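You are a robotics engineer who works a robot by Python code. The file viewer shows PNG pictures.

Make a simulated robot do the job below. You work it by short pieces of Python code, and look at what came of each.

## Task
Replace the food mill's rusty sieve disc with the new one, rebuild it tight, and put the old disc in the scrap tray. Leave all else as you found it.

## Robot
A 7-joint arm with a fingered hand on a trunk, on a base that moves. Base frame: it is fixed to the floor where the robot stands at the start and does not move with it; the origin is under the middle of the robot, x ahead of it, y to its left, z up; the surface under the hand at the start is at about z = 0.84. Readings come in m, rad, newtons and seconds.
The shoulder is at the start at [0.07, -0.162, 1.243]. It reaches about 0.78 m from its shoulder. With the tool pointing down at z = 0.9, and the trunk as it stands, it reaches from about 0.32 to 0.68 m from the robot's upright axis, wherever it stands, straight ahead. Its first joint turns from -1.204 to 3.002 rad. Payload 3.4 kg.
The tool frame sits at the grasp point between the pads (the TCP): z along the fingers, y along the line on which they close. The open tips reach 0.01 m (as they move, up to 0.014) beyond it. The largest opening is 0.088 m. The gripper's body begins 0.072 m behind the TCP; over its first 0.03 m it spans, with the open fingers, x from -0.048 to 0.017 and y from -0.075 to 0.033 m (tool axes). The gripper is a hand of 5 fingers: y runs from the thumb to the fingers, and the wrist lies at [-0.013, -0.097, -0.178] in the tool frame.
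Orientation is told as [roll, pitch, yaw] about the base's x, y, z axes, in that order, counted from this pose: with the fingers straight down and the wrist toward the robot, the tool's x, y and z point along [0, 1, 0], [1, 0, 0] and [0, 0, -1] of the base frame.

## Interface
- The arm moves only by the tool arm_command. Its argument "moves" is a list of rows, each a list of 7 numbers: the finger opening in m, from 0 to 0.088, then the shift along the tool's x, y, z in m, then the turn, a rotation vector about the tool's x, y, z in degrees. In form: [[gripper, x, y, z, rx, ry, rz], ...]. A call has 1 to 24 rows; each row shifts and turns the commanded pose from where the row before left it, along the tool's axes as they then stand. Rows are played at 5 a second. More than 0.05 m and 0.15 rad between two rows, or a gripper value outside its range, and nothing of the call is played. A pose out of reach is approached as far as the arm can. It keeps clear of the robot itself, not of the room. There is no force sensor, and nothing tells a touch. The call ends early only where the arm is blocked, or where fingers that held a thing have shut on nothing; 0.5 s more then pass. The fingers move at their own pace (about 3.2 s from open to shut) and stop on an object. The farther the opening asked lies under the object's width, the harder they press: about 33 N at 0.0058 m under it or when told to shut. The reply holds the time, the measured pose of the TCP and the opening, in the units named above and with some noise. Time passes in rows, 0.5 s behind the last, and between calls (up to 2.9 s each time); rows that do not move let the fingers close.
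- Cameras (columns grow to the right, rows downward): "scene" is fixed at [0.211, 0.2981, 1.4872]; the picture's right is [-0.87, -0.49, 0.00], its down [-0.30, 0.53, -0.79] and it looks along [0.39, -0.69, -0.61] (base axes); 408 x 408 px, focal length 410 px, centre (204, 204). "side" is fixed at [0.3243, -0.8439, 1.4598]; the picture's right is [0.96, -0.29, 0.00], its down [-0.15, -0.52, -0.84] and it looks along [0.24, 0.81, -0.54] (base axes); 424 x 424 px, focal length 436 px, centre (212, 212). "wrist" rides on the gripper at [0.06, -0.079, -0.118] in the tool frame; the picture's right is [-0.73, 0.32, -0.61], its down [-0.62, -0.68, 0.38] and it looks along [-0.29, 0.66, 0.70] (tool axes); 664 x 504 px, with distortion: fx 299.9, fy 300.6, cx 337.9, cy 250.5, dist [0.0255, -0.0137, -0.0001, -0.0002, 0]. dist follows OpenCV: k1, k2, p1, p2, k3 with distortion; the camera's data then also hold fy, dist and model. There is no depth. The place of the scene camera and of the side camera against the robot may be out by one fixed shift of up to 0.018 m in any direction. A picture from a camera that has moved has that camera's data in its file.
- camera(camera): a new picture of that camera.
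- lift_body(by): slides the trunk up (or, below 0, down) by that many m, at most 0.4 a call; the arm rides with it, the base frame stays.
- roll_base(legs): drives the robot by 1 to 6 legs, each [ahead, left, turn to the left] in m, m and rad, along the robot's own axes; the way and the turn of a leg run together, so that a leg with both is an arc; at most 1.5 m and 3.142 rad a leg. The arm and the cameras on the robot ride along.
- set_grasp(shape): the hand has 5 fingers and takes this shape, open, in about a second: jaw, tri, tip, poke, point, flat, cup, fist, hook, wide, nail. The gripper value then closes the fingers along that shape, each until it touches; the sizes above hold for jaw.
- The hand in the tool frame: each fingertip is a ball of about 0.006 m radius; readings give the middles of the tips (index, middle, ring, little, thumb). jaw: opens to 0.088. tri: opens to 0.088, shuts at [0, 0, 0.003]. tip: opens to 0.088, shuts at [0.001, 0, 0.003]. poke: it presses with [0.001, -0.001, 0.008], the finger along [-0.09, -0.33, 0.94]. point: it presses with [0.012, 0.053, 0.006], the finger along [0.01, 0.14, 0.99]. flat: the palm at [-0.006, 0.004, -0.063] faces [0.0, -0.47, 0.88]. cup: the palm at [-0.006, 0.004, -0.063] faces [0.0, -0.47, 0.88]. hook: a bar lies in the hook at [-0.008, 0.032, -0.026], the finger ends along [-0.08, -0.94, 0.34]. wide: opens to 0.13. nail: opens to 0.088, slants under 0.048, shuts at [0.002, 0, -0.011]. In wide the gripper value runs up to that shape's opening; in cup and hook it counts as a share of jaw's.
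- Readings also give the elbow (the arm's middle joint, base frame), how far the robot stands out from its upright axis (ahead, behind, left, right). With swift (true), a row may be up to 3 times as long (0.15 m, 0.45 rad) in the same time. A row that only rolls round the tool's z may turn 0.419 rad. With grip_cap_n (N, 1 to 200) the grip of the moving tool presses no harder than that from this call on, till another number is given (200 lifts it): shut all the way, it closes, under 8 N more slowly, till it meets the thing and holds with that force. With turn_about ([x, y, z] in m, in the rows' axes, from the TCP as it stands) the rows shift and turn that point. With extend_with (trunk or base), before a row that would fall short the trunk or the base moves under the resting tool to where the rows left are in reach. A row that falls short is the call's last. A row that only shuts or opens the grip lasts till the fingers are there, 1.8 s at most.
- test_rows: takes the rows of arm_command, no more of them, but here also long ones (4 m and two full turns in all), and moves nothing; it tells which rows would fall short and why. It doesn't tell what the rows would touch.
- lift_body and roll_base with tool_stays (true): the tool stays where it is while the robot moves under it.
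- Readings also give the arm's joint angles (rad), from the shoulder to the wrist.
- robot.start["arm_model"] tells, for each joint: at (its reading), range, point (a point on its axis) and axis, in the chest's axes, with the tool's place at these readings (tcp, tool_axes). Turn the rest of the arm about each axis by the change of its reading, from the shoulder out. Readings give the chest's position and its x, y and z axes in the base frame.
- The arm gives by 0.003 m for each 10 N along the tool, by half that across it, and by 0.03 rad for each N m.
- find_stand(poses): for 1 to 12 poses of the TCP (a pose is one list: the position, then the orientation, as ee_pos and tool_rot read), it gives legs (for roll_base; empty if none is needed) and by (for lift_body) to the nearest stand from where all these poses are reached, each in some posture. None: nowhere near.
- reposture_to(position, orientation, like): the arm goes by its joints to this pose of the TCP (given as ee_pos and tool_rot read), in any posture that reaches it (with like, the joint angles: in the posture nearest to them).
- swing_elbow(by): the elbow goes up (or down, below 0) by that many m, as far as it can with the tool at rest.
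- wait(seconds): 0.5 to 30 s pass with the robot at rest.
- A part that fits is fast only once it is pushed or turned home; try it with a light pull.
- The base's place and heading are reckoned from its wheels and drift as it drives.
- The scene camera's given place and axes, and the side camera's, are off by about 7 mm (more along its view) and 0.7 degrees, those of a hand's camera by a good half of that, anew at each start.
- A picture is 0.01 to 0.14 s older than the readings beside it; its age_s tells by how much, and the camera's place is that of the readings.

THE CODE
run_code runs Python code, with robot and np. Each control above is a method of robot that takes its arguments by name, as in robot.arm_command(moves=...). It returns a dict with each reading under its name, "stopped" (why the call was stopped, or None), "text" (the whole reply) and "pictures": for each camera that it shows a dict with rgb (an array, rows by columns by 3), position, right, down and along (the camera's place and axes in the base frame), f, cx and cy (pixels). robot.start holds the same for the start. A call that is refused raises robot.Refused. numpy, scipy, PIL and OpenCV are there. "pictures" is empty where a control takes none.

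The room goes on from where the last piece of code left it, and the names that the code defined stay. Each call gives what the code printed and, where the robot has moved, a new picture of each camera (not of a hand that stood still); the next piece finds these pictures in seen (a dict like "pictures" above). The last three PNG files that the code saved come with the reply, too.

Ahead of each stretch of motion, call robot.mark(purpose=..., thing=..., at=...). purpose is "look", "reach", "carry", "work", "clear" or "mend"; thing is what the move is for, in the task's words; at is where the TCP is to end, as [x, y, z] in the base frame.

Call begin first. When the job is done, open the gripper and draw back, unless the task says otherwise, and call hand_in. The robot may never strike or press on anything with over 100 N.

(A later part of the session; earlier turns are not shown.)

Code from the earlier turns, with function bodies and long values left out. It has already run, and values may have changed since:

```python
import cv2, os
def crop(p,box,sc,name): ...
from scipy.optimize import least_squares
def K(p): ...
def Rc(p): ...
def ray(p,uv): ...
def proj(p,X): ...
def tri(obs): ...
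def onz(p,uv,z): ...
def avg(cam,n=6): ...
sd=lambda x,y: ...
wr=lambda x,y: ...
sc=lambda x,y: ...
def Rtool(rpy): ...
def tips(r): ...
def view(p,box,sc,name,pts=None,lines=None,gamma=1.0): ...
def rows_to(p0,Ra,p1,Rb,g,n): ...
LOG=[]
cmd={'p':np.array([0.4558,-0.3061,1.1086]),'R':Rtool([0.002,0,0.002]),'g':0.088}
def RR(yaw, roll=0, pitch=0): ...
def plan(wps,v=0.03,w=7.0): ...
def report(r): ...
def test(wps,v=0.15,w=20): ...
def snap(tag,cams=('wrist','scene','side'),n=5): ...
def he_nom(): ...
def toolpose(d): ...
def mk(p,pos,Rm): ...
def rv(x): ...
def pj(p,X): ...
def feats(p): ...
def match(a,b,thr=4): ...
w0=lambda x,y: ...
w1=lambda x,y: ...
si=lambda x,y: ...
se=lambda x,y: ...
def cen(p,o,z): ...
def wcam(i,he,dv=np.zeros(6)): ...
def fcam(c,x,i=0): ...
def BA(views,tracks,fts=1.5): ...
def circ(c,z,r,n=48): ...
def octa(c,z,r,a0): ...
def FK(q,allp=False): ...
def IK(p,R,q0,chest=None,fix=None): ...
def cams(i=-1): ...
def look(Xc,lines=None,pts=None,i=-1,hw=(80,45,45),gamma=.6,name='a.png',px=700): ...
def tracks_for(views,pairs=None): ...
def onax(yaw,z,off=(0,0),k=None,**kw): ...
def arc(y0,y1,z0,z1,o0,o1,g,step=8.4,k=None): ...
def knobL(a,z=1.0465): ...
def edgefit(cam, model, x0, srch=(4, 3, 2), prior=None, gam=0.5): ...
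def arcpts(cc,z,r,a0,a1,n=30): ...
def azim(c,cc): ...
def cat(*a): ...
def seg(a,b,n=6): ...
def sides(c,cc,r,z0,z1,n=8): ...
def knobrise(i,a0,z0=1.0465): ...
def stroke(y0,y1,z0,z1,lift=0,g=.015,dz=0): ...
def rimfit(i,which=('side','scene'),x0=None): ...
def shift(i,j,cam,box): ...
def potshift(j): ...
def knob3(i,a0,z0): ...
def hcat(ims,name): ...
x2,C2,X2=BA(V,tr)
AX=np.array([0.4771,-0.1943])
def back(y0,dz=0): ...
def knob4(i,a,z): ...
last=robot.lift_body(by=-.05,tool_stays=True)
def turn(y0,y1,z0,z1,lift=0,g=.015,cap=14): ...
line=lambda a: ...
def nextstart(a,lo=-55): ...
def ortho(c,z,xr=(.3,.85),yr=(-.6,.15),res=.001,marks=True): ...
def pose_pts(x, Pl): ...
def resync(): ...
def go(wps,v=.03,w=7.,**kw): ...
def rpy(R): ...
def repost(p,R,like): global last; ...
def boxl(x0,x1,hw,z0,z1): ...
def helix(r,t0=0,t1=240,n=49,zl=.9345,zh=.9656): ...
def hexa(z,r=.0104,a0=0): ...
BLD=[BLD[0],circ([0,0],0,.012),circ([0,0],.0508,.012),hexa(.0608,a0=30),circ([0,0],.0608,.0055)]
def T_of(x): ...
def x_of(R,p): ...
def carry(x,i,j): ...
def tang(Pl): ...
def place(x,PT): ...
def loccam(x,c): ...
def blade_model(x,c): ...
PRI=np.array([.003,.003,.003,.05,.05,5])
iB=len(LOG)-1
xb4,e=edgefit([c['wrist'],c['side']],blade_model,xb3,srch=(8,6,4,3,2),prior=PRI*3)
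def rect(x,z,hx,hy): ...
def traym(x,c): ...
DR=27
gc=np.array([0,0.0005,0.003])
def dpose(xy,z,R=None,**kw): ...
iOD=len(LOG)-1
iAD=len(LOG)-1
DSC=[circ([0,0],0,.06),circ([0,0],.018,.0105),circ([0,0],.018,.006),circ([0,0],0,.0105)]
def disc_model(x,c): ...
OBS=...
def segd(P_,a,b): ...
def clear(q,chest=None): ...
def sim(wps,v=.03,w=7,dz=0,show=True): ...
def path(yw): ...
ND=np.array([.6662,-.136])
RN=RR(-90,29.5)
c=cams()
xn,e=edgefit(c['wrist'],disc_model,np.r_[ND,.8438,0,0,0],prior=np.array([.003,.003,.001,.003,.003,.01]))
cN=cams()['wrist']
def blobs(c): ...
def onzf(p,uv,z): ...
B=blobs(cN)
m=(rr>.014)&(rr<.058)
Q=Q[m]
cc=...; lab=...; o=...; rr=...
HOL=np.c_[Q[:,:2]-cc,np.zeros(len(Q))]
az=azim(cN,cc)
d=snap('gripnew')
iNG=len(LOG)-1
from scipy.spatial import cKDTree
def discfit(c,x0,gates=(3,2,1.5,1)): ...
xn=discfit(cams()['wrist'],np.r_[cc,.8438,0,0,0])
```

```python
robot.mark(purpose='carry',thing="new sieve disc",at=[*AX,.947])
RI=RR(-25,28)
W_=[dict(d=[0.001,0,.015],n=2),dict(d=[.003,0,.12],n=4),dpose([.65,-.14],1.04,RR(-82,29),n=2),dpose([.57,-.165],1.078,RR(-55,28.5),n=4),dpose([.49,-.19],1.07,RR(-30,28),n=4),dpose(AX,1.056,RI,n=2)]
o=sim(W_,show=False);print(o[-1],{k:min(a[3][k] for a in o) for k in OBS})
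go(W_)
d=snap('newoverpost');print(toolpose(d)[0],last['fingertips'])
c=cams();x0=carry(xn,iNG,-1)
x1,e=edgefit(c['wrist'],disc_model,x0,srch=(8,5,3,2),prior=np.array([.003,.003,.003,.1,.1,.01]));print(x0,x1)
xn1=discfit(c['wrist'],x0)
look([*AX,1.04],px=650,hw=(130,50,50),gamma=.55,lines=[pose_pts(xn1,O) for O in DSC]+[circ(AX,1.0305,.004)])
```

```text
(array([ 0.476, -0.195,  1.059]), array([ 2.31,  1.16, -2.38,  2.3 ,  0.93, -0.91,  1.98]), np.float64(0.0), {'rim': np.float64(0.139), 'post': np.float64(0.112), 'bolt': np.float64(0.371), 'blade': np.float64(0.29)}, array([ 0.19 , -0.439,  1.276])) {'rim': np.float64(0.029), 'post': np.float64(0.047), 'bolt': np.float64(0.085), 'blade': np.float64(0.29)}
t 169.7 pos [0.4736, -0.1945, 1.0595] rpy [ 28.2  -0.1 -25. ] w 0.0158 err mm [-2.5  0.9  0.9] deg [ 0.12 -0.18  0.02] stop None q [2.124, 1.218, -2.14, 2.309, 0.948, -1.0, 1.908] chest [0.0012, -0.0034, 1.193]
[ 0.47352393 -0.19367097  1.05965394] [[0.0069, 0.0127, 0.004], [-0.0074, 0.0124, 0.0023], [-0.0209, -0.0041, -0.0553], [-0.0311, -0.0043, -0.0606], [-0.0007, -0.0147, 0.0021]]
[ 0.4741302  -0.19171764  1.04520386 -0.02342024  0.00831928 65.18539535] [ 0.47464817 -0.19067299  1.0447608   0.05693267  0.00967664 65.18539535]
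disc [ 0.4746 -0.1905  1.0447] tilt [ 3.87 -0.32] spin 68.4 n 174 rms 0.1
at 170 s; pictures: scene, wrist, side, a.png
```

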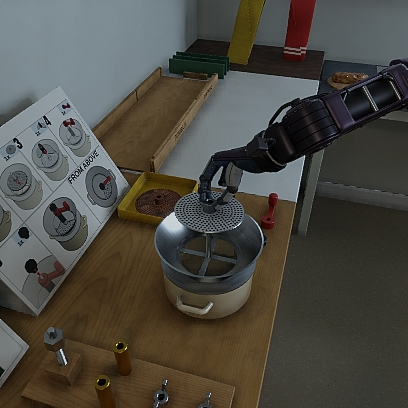

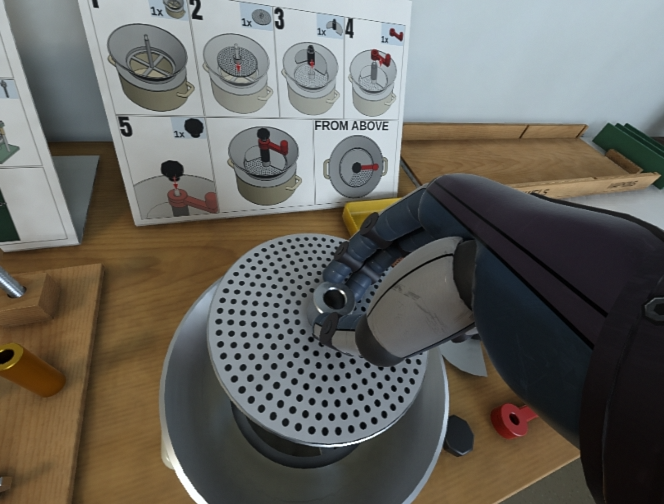

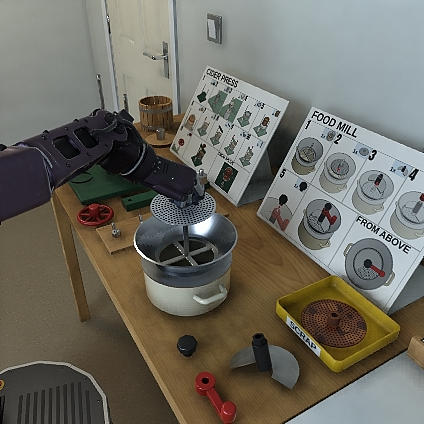

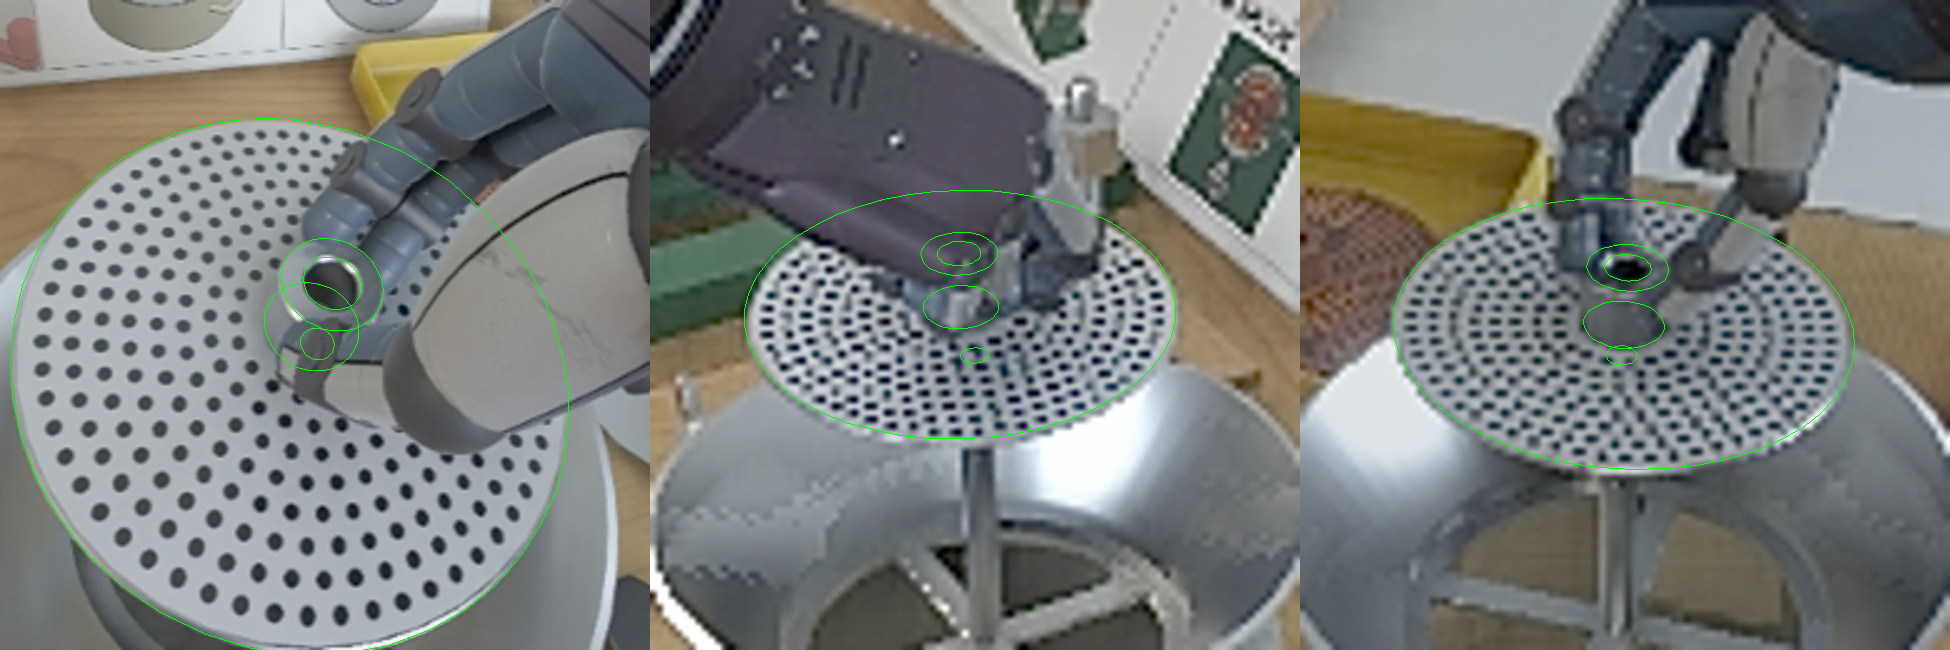

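```python
def ringfit(c,x0,gates=(.002,.001,.0005)):
    B=blobs(c);dirs=np.array([ray(c,b)[1] for b in B]);x=np.array(x0,float)
    def res(y,D):
        R,p=T_of(np.r_[y,0]);n=R[:,2];t=((p-c['position'])@n)/(D@n);r=np.linalg.norm(c['position']+D*t[:,None]-p,axis=1)
        k=np.clip(np.round((r-.01677)/.005388),0,7);return r-.01677-k*.005388
    y=x[:5]
    for g in gates:
        D=dirs[np.abs(res(y,dirs))<g];o=least_squares(lambda y:res(y,D),y,x_scale='jac',loss='cauchy',f_scale=.00015);y=o.x
    return y,len(D),np.sqrt(np.mean(o.fun**2))
for i in(0,5,6,iOD,iAD):
    y,n,e=ringfit(cams(i)['wrist'],np.r_[AX,.9328,0,0]);print(i,y[:3].round(4),np.degrees(y[3:]).round(2),n,e)
postm=lambda x,c:sides(c,x,x[2],.955,.985,14)
iv=[j for j,d in enumerate(LOG) if d['tag']=='overtray'][0];iw=[j for j,d in enumerate(LOG) if d['tag']=='overnew'][0]
print('post ext',edgefit([cams(iv)['scene'],cams(iw)['side']],postm,[*AX,.005],srch=(1.5,1.2,1)))
print('post wrist',edgefit([cams(iOD)['wrist'],cams(iAD)['wrist'],cams(iw)['side'],cams(iv)['scene']],lambda x,c:sides(c,x,x[2],.965,1.015,20),[*AX,.005],srch=(2,1.5,1)))
def extdisc(x,i=-1):
    c=cams(i)
    def m(y,cc):
        az=azim(cc,x);xx=np.r_[y[:3],x[3:5],0]
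        return place(xx,cat(arcpts([0,0],-.001,y[3],az+55,az+125,25),arcpts([0,0],-.001,y[3],az-125,az-55,25)))
    return edgefit([c['side'],c['scene'],c['wrist']],m,[*x[:3],.0595],srch=(2,1.5,1),prior=np.array([1,1,.0005,1]))
print(extdisc(xn1))
```

```text
0 [ 0.477  -0.1945  0.9343] [-0.45 -0.49] 48 7.512491400896493e-05
5 [ 0.4765 -0.1943  0.9341] [-0.12  0.45] 34 4.1571470923603294e-05
6 [ 0.4771 -0.1957  0.9333] [-1.   0.5] 46 8.465447722760088e-05
49 [ 0.4767 -0.1942  0.9338] [-0.15  0.04] 142 9.754151318643289e-05
50 [ 0.4769 -0.1936  0.9342] [ 0.15 -0.15] 77 7.090200193875647e-05
post ext (array([ 0.47812511, -0.1941528 ,  0.0045283 ]), 0.01)
post wrist (array([ 0.47740123, -0.19386569,  0.00501232]), 0.13)
(array([ 0.47564724, -0.19090963,  1.04434661,  0.05960042]), 0.16)
at 170 s; pictures: none, as the robot has not moved
```

```python
PX=np.array([.4769,-.1941])
def align(x,tgt,gain=1.,spin=0,**kw):
    dR=rv([0,0,np.radians(spin)])@rv([-x[3]*gain,-x[4]*gain,0]);tp=toolpose(LOG[-1])[0]
    newp=np.array(tgt)+dR@(tp-x[:3]);return dict(p=cmd['p']+newp-tp,R=dR@cmd['R'],**kw)
go([align(xn1,[*PX,1.037],n=4)])
d=snap('newaligned');print(toolpose(d)[0],last['fingertips'])
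xn2=discfit(cams()['wrist'],carry(xn1,-2,-1));print(extdisc(xn2))
look([*AX,1.03],px=600,hw=(70,50,50),gamma=.55,lines=[circ(AX,1.0305,.004)])
```

```text
t 171.4 pos [0.4771, -0.1964, 1.0517] rpy [ 24.8  -1.1 -25.2] w 0.0158 err mm [-1.4  1.5  0.6] deg [ 0.44  0.01 -0.19] stop None q [2.11, 1.183, -2.147, 2.297, 0.925, -1.04, 1.901] chest [0.0013, -0.0033, 1.193]
[ 0.47747967 -0.19677687  1.05203674] [[0.0069, 0.0127, 0.004], [-0.0074, 0.0124, 0.0023], [-0.0209, -0.0041, -0.0553], [-0.0311, -0.0043, -0.0606], [-0.0007, -0.0147, 0.0021]]
disc [ 0.4784 -0.1945  1.0369] tilt [0.35 0.12] spin 68.2 n 173 rms 0.1
(array([ 0.4792828 , -0.19489417,  1.03691938,  0.05942672]), 0.12)
at 171 s; pictures: scene, wrist, side, a.png
```

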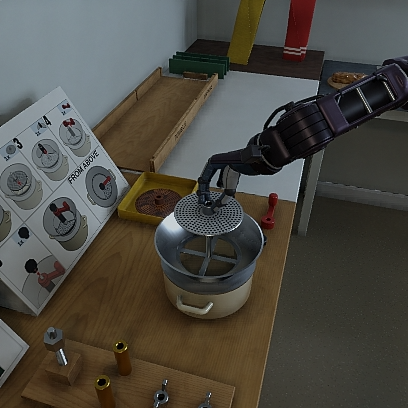

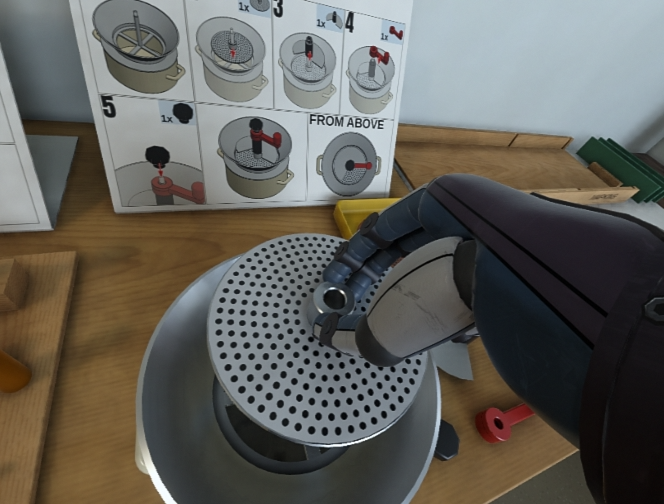

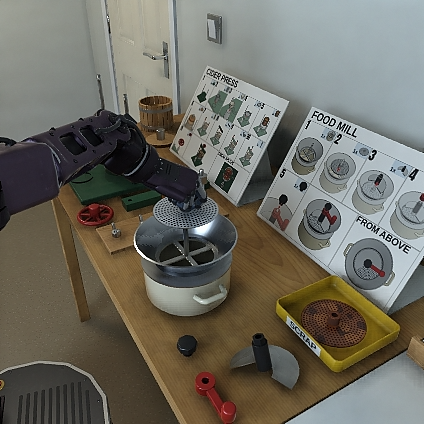

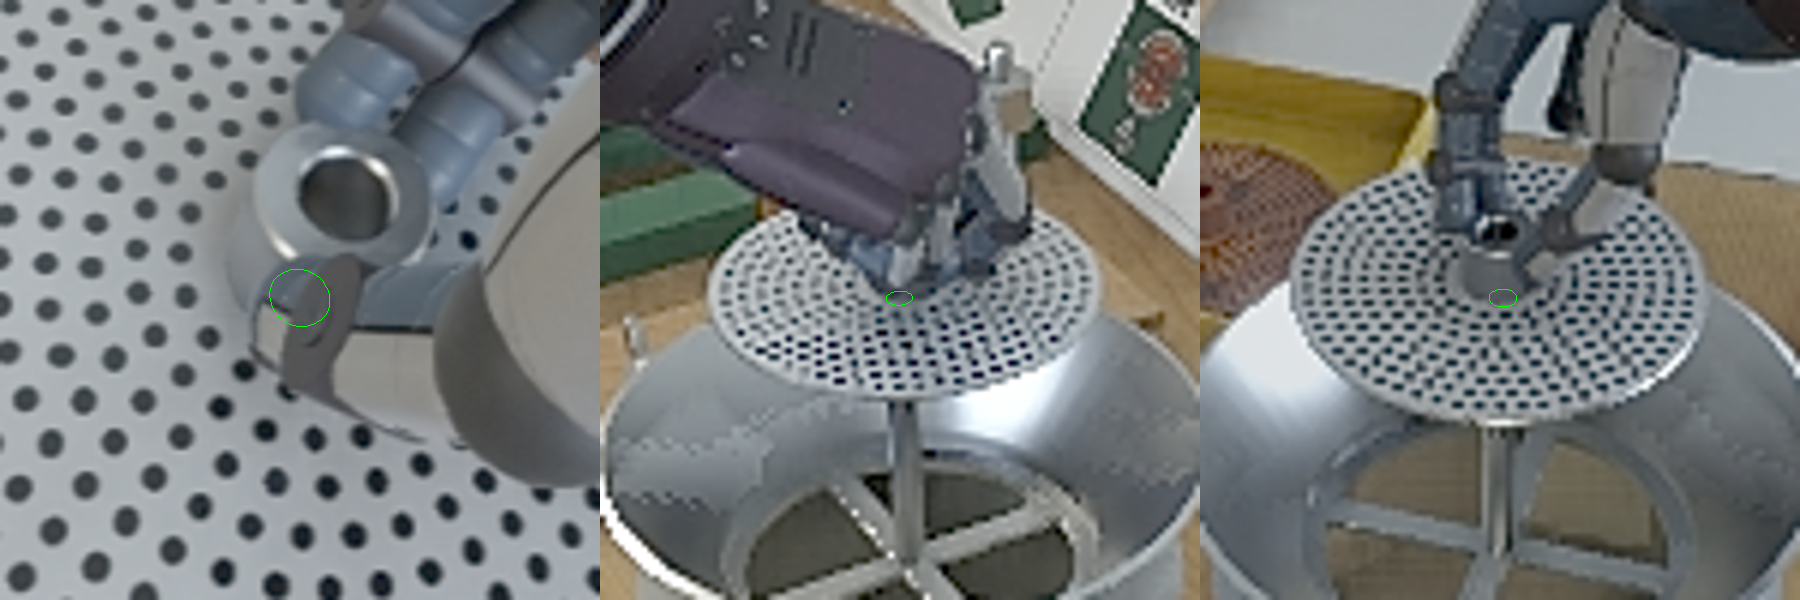

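```python
go([dict(d=[-.0012,.0003,-.002],n=2),dict(d=[0,0,-.008],n=3)])
d=snap('newon1');print(toolpose(d)[0],last['fingertips'])
xn3=discfit(cams()['wrist'],carry(xn2,-2,-1));print(extdisc(xn3))
```

```text
t 172.7 pos [0.4765, -0.1963, 1.0411] rpy [ 24.8  -1.1 -25.2] w 0.0158 err mm [-0.8  1.3 -0. ] deg [ 0.49 -0.01 -0.19] stop None q [2.079, 1.185, -2.152, 2.306, 0.88, -1.033, 1.927] chest [0.0014, -0.0033, 1.193]
[ 0.47566139 -0.19657551  1.04126852] [[0.0069, 0.0127, 0.004], [-0.0074, 0.0124, 0.0023], [-0.0209, -0.0041, -0.0553], [-0.0311, -0.0043, -0.0606], [-0.0007, -0.0147, 0.0021]]
disc [ 0.4766 -0.1943  1.0262] tilt [0.35 0.09] spin 68.2 n 173 rms 0.1
(array([ 0.47757113, -0.19472941,  1.02630091,  0.05940578]), 0.09)
at 173 s; pictures: scene, wrist, side
```

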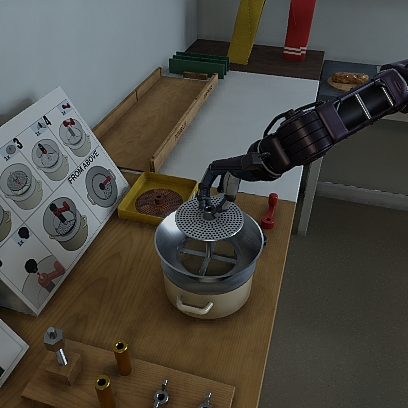

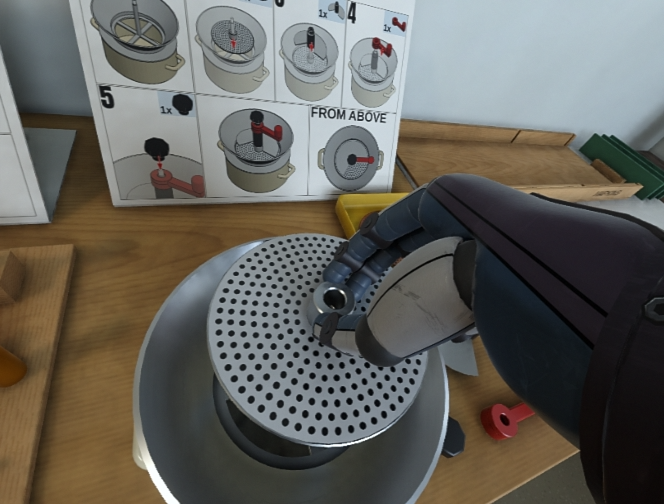

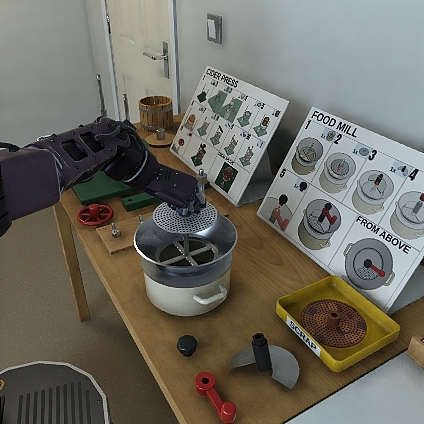

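```python
xcur=xn3
for zt,n in((1.016,3),(.985,3),(.945,4)):
    go([dict(d=[*((PX-xcur[:2])*.5),zt-xcur[2]],n=n)])
    d=snap('newon');print(toolpose(d)[0],last['fingertips'])
    xcur=discfit(cams()['wrist'],carry(xcur,-2,-1))
    if xcur[2]>zt+.0022 or np.hypot(*xcur[3:5])>.05: print('halt');break
look([*AX,.98],px=600,hw=(150,50,50),gamma=.55)
```

```text
t 173.8 pos [0.4758, -0.1966, 1.0317] rpy [ 24.8  -1.1 -25.2] w 0.0158 err mm [-1.6  0.9  0.7] deg [ 0.49 -0.01 -0.19] stop None q [2.047, 1.183, -2.155, 2.307, 0.84, -1.025, 1.95] chest [0.0014, -0.0033, 1.193]
[ 0.47529434 -0.19662531  1.0313277 ] [[0.0069, 0.0127, 0.004], [-0.0074, 0.0124, 0.0023], [-0.0209, -0.0041, -0.0553], [-0.0311, -0.0043, -0.0606], [-0.0007, -0.0147, 0.0021]]
disc [ 0.4762 -0.1944  1.0162] tilt [0.38 0.16] spin 68.2 n 173 rms 0.1
t 175.0 pos [0.4768, -0.1957, 0.9982] rpy [ 24.8  -1.  -25.2] w 0.0154 err mm [-1.   1.7 -1.5] deg [ 0.54  0.09 -0.19] stop None q [1.934, 1.168, -2.166, 2.292, 0.703, -0.995, 2.023] chest [0.0009, -0.0036, 1.193]
[ 0.47660257 -0.19563389  0.99863609] [[0.0069, 0.0127, 0.004], [-0.0074, 0.0124, 0.0023], [-0.0209, -0.0041, -0.0553], [-0.0311, -0.0043, -0.0606], [-0.0012, -0.0135, 0.0023]]
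disc [ 0.4772 -0.1936  0.9834] tilt [0.28 0.52] spin 69.9 n 173 rms 0.09
t 176.3 pos [0.4775, -0.1957, 0.9617] rpy [ 24.8  -1.1 -25.2] w 0.0156 err mm [-0.1  1.9  0.3] deg [ 0.44  0.01 -0.19] stop None q [1.768, 1.162, -2.122, 2.262, 0.562, -0.974, 2.079] chest [0.0012, -0.0034, 1.1928]
[ 0.476386   -0.19602807  0.96107826] [[0.0069, 0.0127, 0.004], [-0.0074, 0.0124, 0.0023], [-0.0209, -0.0041, -0.0553], [-0.0311, -0.0043, -0.0606], [-0.001, -0.0151, 0.0021]]
disc [ 0.477  -0.1936  0.9458] tilt [0.53 0.43] spin 68.6 n 173 rms 0.1
at 176 s; pictures: scene, wrist, side, a.png
```

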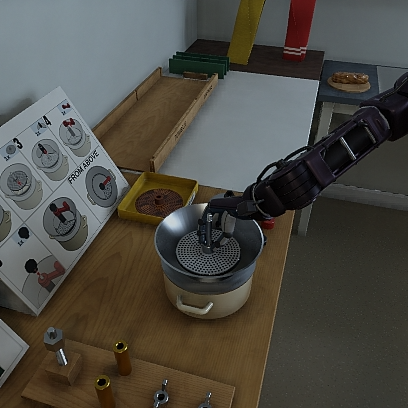

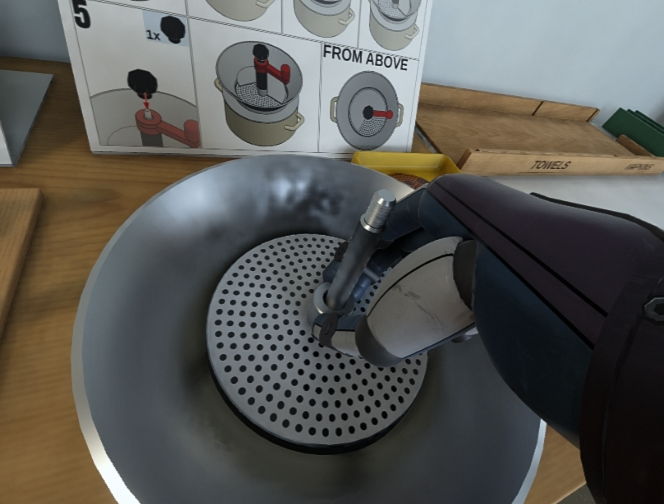

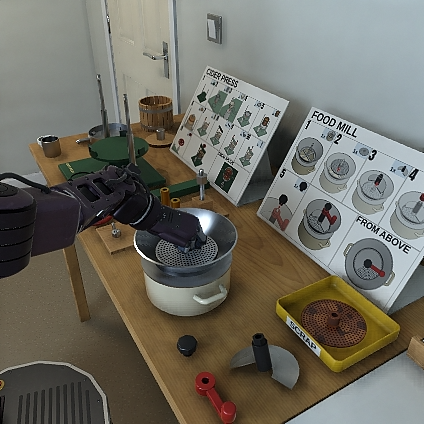

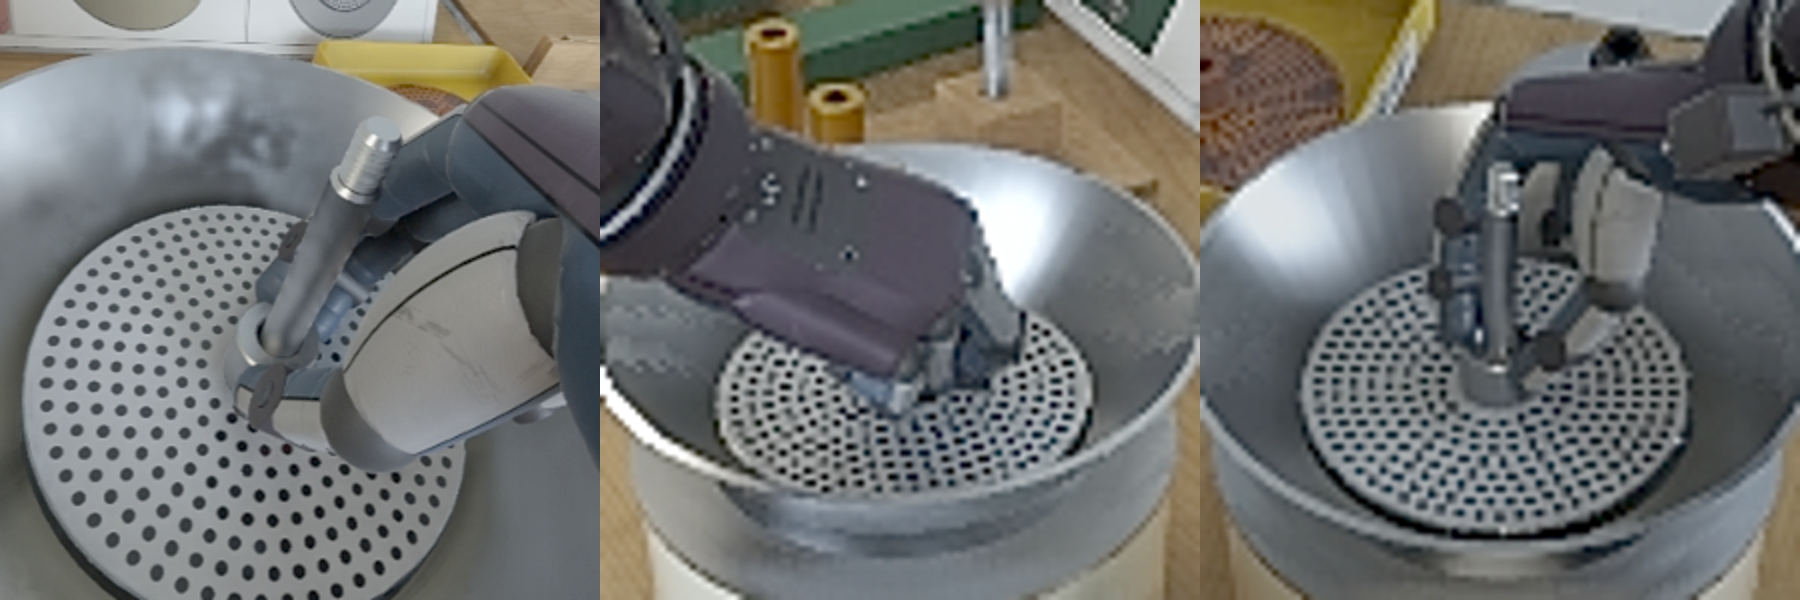

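```python
go([dict(d=[0,-.0004,-.009],n=2),dict(d=[0,0,-.0055],n=3)])
d=snap('newseat');print(toolpose(d)[0],last['fingertips'])
xcur=discfit(cams()['wrist'],carry(xcur,-2,-1))
```

```text
t 177.5 pos [0.4768, -0.1976, 0.9481] rpy [ 24.7  -1.3 -25. ] w 0.0156 err mm [-0.8  0.4  1.2] deg [ 0.34 -0.07 -0.02] stop None q [1.721, 1.157, -2.124, 2.243, 0.51, -0.956, 2.103] chest [0.0009, -0.0022, 1.1926]
[ 0.47705225 -0.19748808  0.94890454] [[0.0069, 0.0127, 0.004], [-0.0074, 0.0124, 0.0023], [-0.0209, -0.0041, -0.0553], [-0.0311, -0.0043, -0.0606], [0.0009, -0.0147, 0.0018]]
disc [ 0.4778 -0.1947  0.9344] tilt [-0.06  0.02] spin 68.3 n 172 rms 0.08
at 177 s; pictures: scene, wrist, side
```

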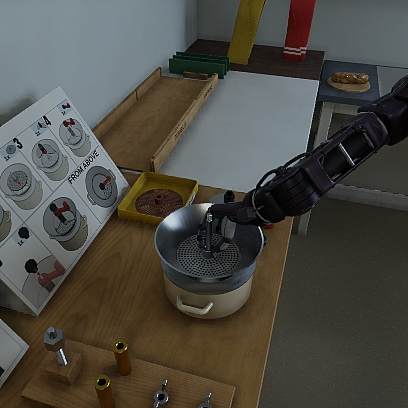

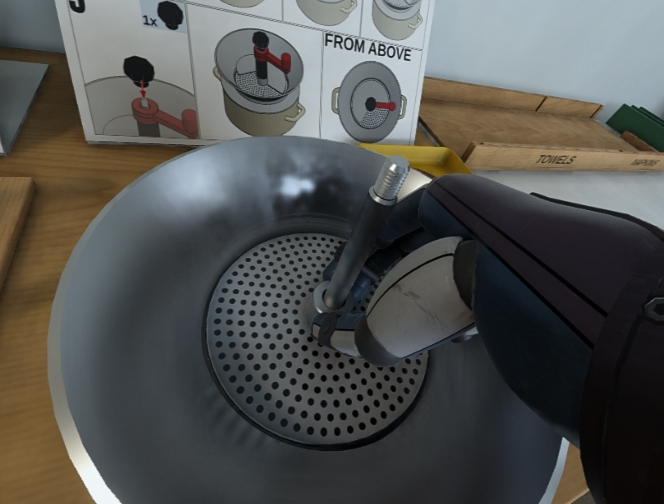

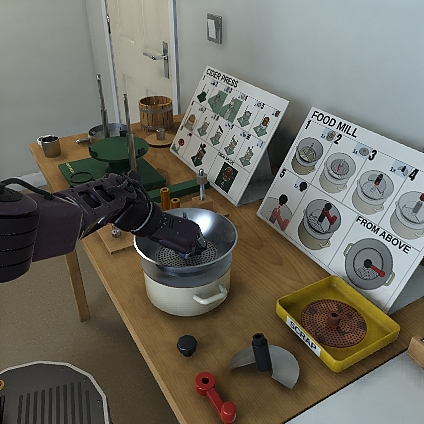

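```python
robot.mark(purpose='clear',thing="new sieve disc",at=[.475,-.225,1.02])
go([dict(d=[0,0,.001],g=.022,n=1),dict(g=.036,n=1)])
d=snap('newleft');iNL=len(LOG)-1
xcur=discfit(cams()['wrist'],xcur)
RB=.057
xb5,e=edgefit([cams(iB)['wrist'],cams()['side']],blade_model,xb4,srch=(2,1.5,1.2),prior=PRI*3);print(xb5,e)
def grasp_on(x,h,rel,k):
    R,p=T_of(x);Rg=R@RR(rel);return p+R@[0,0,h]-Rg@k,Rg
pg,Rg=grasp_on(xb5,.0455,84,np.array([.0005,.0015,0]));print(pg,np.degrees(rpy(Rg)))
robot.mark(purpose='reach',thing="food mill's blade",at=[float(a) for a in pg])
W_=[dpose(AX+[-.002,-.006],.975,cmd['R'],n=2),dict(p=[.475,-.228,1.02],n=2),dict(p=[.50,-.31,1.025],R=RR(-5,6),n=4,g=.046),dict(p=[.52,-.375,.985],R=RR(10,-10),n=3),dict(p=pg-Rg[:,2]*.04,R=Rg,n=2),dict(p=pg,n=3,g=.042)]
go(W_)
d=snap('atblade2');c=cams()
xb6,e=edgefit([c['wrist']],blade_model,xb5,srch=(4,3,2),prior=PRI/5);print(xb6,e)
print('want',grasp_on(xb6,.0455,84,np.array([.0005,.0015,0]))[0],'is',toolpose(d)[0])
look(pg,px=800,hw=(90,45,0),gamma=.5,lines=[pose_pts(xb6,O) for O in BLD],pts=tips(last))
```

```text
t 179.2 pos [0.477, -0.1976, 0.949] rpy [ 24.6  -1.2 -25. ] w 0.036 err mm [-0.6  0.4  1.1] deg [ 0.31  0.01 -0.07] stop None q [1.723, 1.159, -2.124, 2.244, 0.511, -0.956, 2.101] chest [0.0012, -0.0032, 1.1937]
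disc [ 0.4771 -0.1943  0.935 ] tilt [-0.01  0.01] spin 68.3 n 176 rms 0.13
[  0.55028104  -0.42613773   0.8526422   -0.29793114  -0.13466033
 -66.37325006] 0.19
[ 0.54297739 -0.41373731  0.89583521] [-18.61392822  -2.14591004  17.97846402]
t 182.9 pos [0.5422, -0.4136, 0.8942] rpy [-18.4  -2.1  18. ] w 0.0415 err mm [-0.8  0.1 -1.6] deg [0.13 0.13 0.08] stop None q [1.635, 1.211, -2.129, 1.536, 0.991, -0.44, 0.37] chest [-0.0001, -0.0022, 1.1946]
[  0.54977625  -0.42652229   0.85221416  -0.3105924   -0.13003076
 -66.49945707] 0.21
want [ 0.54268296 -0.41356506  0.89527859] is [ 0.54231062 -0.41328543  0.89434798]
at 183 s; pictures: scene, wrist, side, a.png
```

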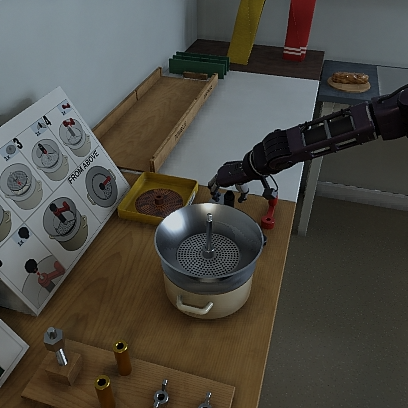

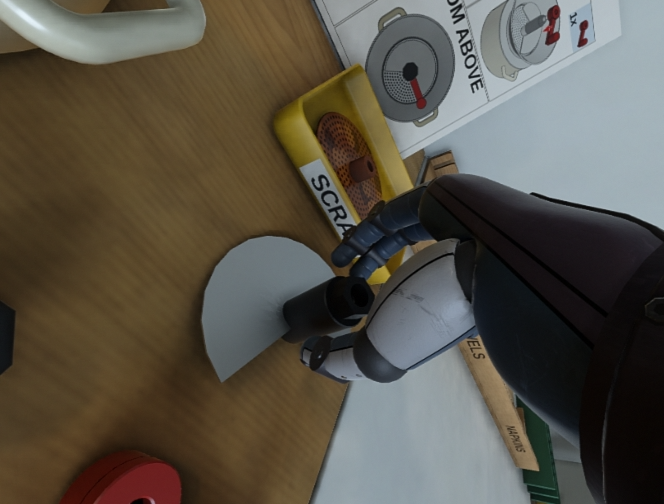

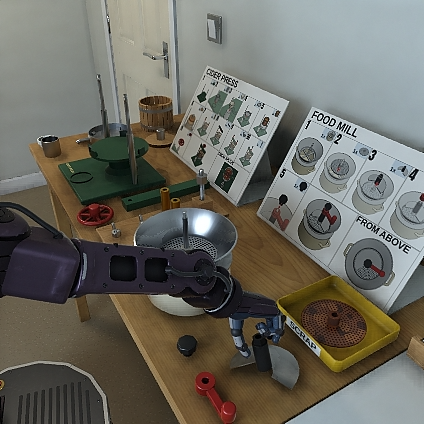

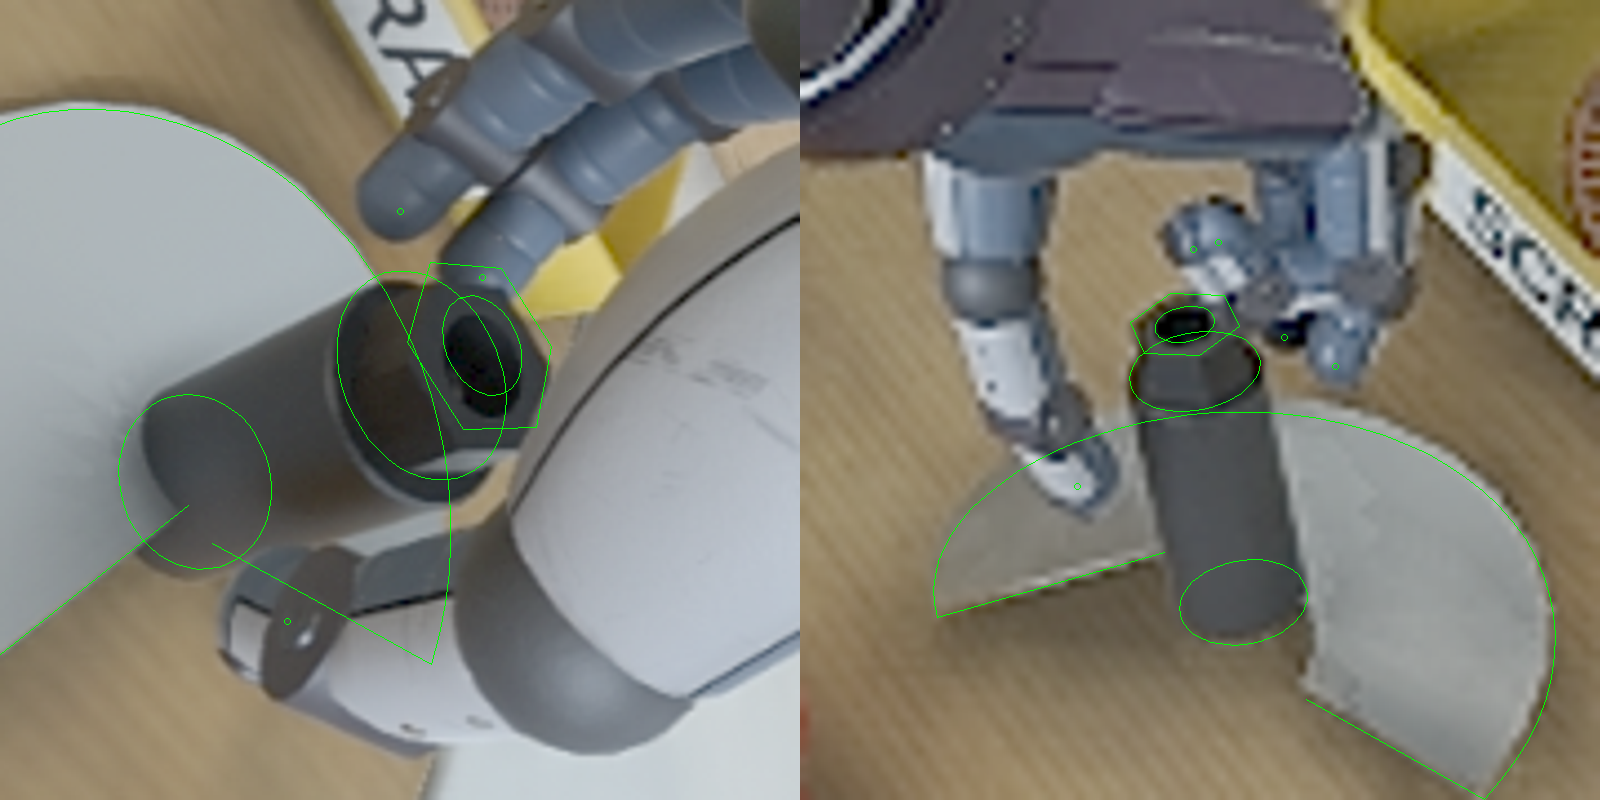

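```python
go([dict(d=[-.0008,-.0008,.0005],g=.03,n=1),dict(g=.008,n=1),dict(n=1)],grip_cap_n=14)
d=snap('gripblade2');print(toolpose(d)[0],last['fingertips']);iBG2=len(LOG)-1
robot.mark(purpose='carry',thing="food mill's blade",at=[*AX,.996])
kc=np.array([.0005,.0012,0])
go([dict(d=[0,0,.012],n=2),dict(p=[.54,-.405,1.0],R=RR(15,-13),n=3),dict(p=[.525,-.365,1.075],R=RR(12,-7),n=3),dict(p=[.495,-.26,1.115],R=RR(8,-1),n=3),onax(7,1.112,n=3),onax(7,1.092,n=2)])
d=snap('bladeoverpost');print(toolpose(d)[0],last['fingertips'])
# calibrate blade model on clamped views
def bm(P_,c,t0,t1):
    Rb,zl,zh,rs,sp=P_[:5];x=np.r_[P_[5:7],.9505,0,0,sp];lc=loccam(x,c);H=lambda r,*a:helix(r,*a,zl=zl,zh=zh)
    return place(x,cat(tang(H(Rb,t0,t1,40)),seg(H(.014)[-1],H(Rb)[-1],14),seg(H(.02)[0],H(Rb)[0],10),sides(lc,np.zeros(2),rs,.018,.034,8)))
vs=[dict(C2[0],rng=(125,237)),dict(C2[0],rng=(3,30)),dict(C2[1],rng=(55,237)),dict(C2[2],rng=(60,237)),dict(C2[5],rng=(115,237)),dict(C2[7],rng=(50,237))]
Pb,e=edgefit(vs,lambda P_,c:bm(P_,c,*c['rng']),[.057,.9345,.9656,.0125,-76.8,*AX],srch=(2.5,2,1.5),prior=np.array([1,1,1,1,100,.0001,.0001]));print(Pb,e)
look([*AX,1.06],px=650,hw=(110,50,50),gamma=.5)
```

```text
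t 184.6 pos [0.5424, -0.4137, 0.8942] rpy [-18.4  -2.1  18. ] w 0.0172 err mm [ 0.2  0.8 -2.1] deg [0.13 0.13 0.08] stop None q [1.637, 1.215, -2.129, 1.536, 0.997, -0.44, 0.365] chest [-0.0001, -0.0023, 1.1946]
[ 0.54135149 -0.41426614  0.8948036 ] [[0.0057, 0.0139, 0.0041], [-0.0073, 0.0141, 0.0033], [-0.0209, -0.0058, -0.0523], [-0.0308, -0.0062, -0.0567], [-0.0004, -0.0159, 0.0022]]
t 188.3 pos [0.4748, -0.1918, 1.0924] rpy [0.4 0.1 7.3] w 0.0167 err mm [-1.2  3.1  0.4] deg [0.39 0.11 0.28] stop None q [2.108, 1.087, -1.93, 2.152, 1.306, -1.157, 1.014] chest [0.0003, -0.0017, 1.1934]
[ 0.47423053 -0.19224531  1.09178126] [[0.0057, 0.0139, 0.0041], [-0.0084, 0.0138, 0.004], [-0.0206, -0.0047, -0.0545], [-0.0311, -0.0046, -0.0583], [-0.0011, -0.0162, 0.0019]]
[  0.05628407   0.9358639    0.96583453   0.01291102 -76.59405788
   0.47720122  -0.19434615] 0.24
at 188 s; pictures: scene, wrist, side, a.png
```

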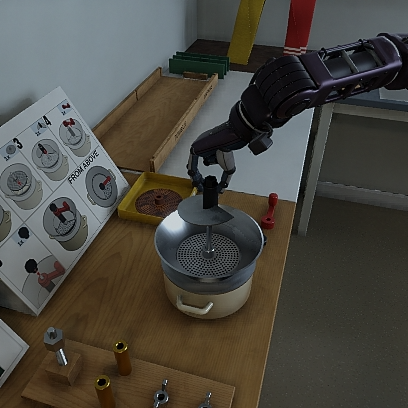

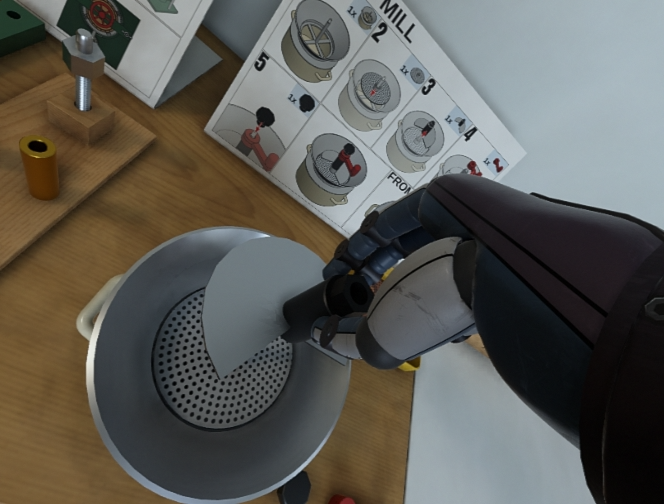

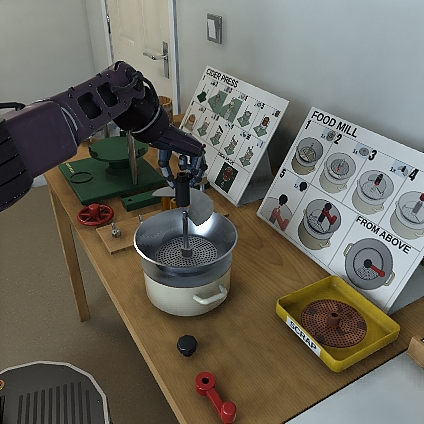

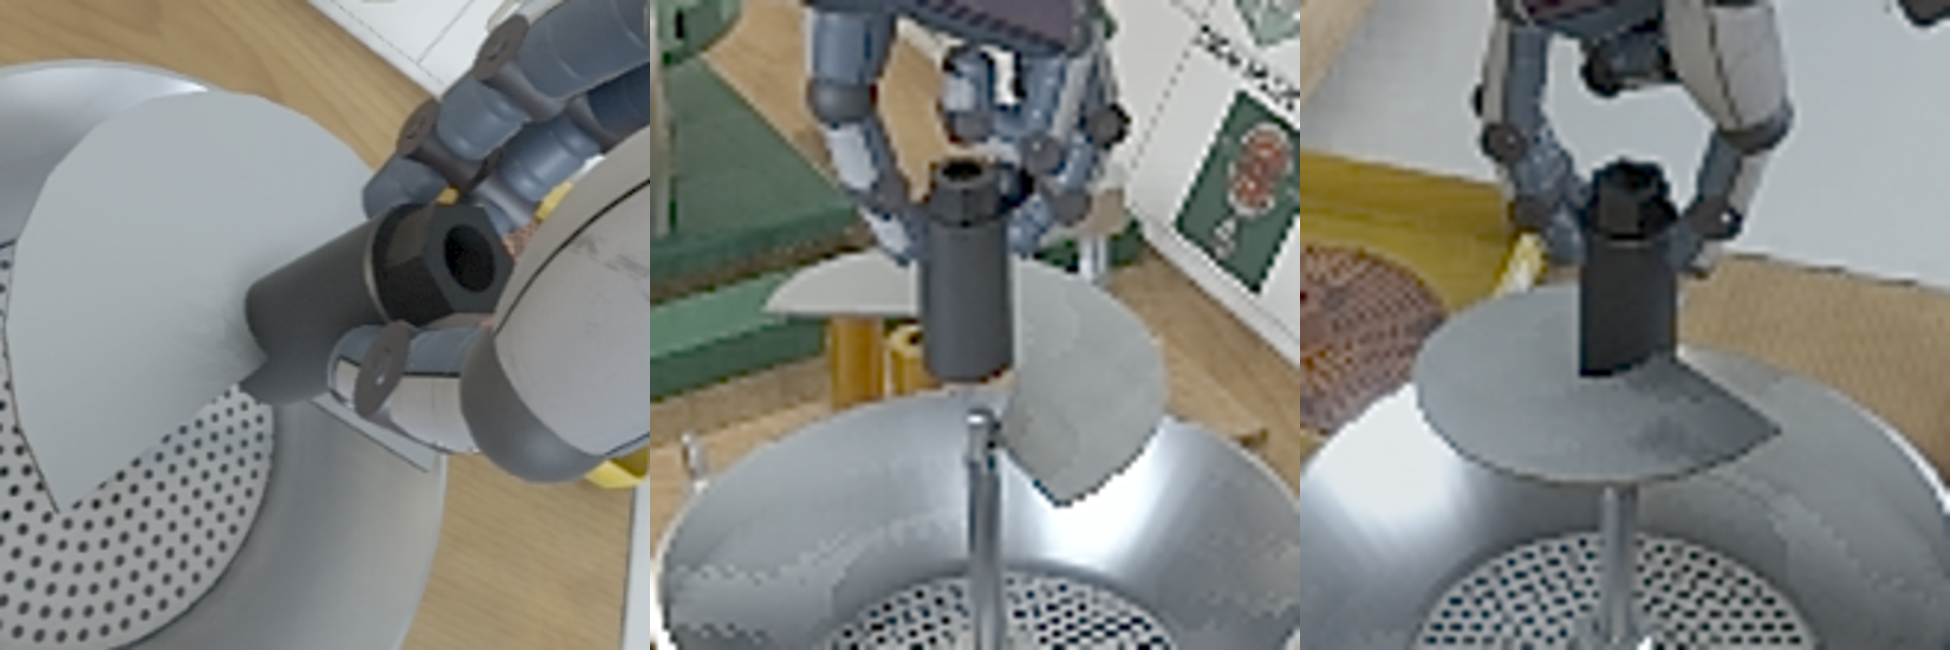

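```python
RB=.0563;RS=.013
Hx=lambda r,*a:helix(r,*a,zl=.9359,zh=.9658)
BLD=[np.vstack([Hx(RS)[:1],Hx(RB),Hx(RS)[-1:]]),circ([0,0],0,RS),circ([0,0],.0508,RS),hexa(.0608,a0=30),circ([0,0],.0608,.0056)]
def blade_model(x,c):
    lc=loccam(x,c);az=azim(lc,[0,0]);z2=np.zeros(2)
    if 'dist' in c:
        return place(x,cat(tang(Hx(RB,85,237,40)),seg(Hx(.016)[-1],Hx(RB)[-1],14),seg(Hx(.02)[0],Hx(RB)[0],10),sides(lc,z2,RS,.016,.03,8),arcpts(z2,x[6],.0056,0,350,24),arcpts(z2,x[7],RS,az+25,az+85,6)))
    if c['rgb'].shape[0]==424:
        return place(x,cat(tang(Hx(RB,3,90,15)),seg(Hx(.016)[-1],Hx(RB)[-1],8),seg(Hx(.016)[0],Hx(RB)[0],8),sides(lc,z2,RS,.003,.03,8),arcpts(z2,x[7],RS,az-60,az+60,8)))
    return place(x,cat(tang(Hx(RB,50,237,30)),seg(Hx(.016)[-1],Hx(RB)[-1],8),sides(lc,z2,RS,.016,.03,8)))
def bladefit(x0,i=-1,w=('wrist','side','scene'),srch=(4,3,2,1.5,1.2)):
    c=cams(i);x,e=edgefit([c[k] for k in w],blade_model,np.r_[x0[:6],.0608,0],srch=srch,prior=np.r_[PRI*2,.001,.001])
    print(w,x[:3].round(4),'tilt',np.degrees(x[3:5]).round(2),'spin',x[5].round(1),x[6:].round(4),e);return x[:6]
x0=carry(xb6,iBG2,-1);print(x0)
xw=bladefit(x0,w=('wrist',),srch=(7,5,3,2,1.5));xe=bladefit(xw,w=('side','scene'),srch=(2,1.5,1.2));xb7=bladefit(xw,srch=(2,1.5,1.2))
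print(ringfit(cams()['wrist'],np.r_[PX,.934,0,0]))
look([*AX,1.06],px=650,hw=(100,35,35),gamma=.45,lines=[pose_pts(xb7,O) for O in BLD]+[circ(AX,1.0305,.004)])
```

```text
[  0.47680929  -0.19166354   1.04674725  -0.00862796   0.00708851
 -76.89904506]
('wrist',) [ 0.4748 -0.1921  1.0465] tilt [0.93 0.95] spin -78.7 [ 0.0601 -0.    ] 0.11
('side', 'scene') [ 0.4743 -0.1922  1.0466] tilt [1.93 0.21] spin -78.9 [0.0608 0.0013] 0.09
('wrist', 'side', 'scene') [ 0.4746 -0.1921  1.0469] tilt [0.83 1.01] spin -78.8 [0.0598 0.0006] 0.19
(array([ 0.47722759, -0.19370009,  0.93405296, -0.00257609, -0.0007086 ]), 178, np.float64(5.883823898219113e-05))
at 188 s; pictures: a.png
```

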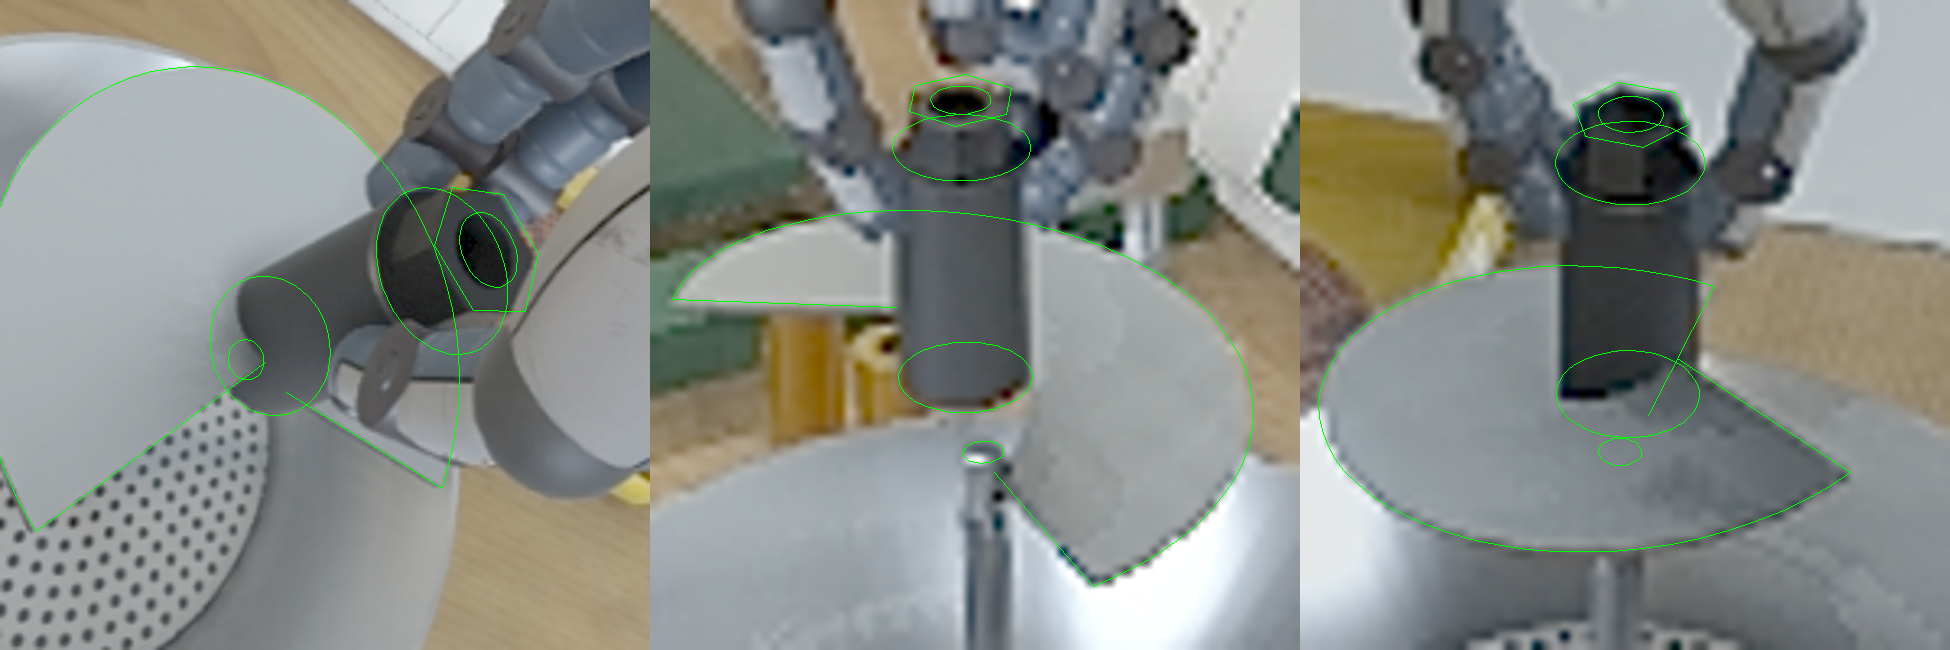

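```python
go([align(xb7,[.4769,-.1939,1.035],spin=2,n=4)])
d=snap('bladealigned');print(toolpose(d)[0],last['fingertips'])
xw=bladefit(carry(xb7,-2,-1),w=('wrist',),srch=(3,2,1.5));xe=bladefit(xw,w=('side','scene'),srch=(2,1.5,1.2));xb8=bladefit(xw,srch=(2,1.5,1.2))
print(ringfit(cams()['wrist'],np.r_[PX,.934,0,0]))
```

```text
t 189.3 pos [0.4762, -0.1943, 1.0811] rpy [-0.7 -1.2  9.2] w 0.0169 err mm [-1.3  1.8  1.1] deg [ 0.31 -0.26  0.16] stop None q [2.08, 1.105, -1.941, 2.169, 1.25, -1.121, 0.995] chest [0.0002, -0.0018, 1.1934]
[ 0.4763601  -0.19436431  1.08135637] [[0.0057, 0.0139, 0.0041], [-0.0082, 0.0145, 0.0031], [-0.0206, -0.0047, -0.0545], [-0.0311, -0.0046, -0.0583], [0.0, -0.016, 0.0019]]
('wrist',) [ 0.4782 -0.1946  1.0362] tilt [-0.28 -1.01] spin -76.8 [0.06   0.0004] 0.1
('side', 'scene') [ 0.4774 -0.1945  1.0358] tilt [ 1.03 -1.01] spin -78.7 [0.0608 0.0007] 0.14
('wrist', 'side', 'scene') [ 0.4781 -0.1947  1.0364] tilt [-0.33 -1.  ] spin -77.0 [0.06   0.0002] 0.17
(array([ 0.47742669, -0.19368109,  0.93468985, -0.00234182, -0.00369548]), 193, np.float64(4.812525065048813e-05))
at 189 s; pictures: scene, wrist, side
```

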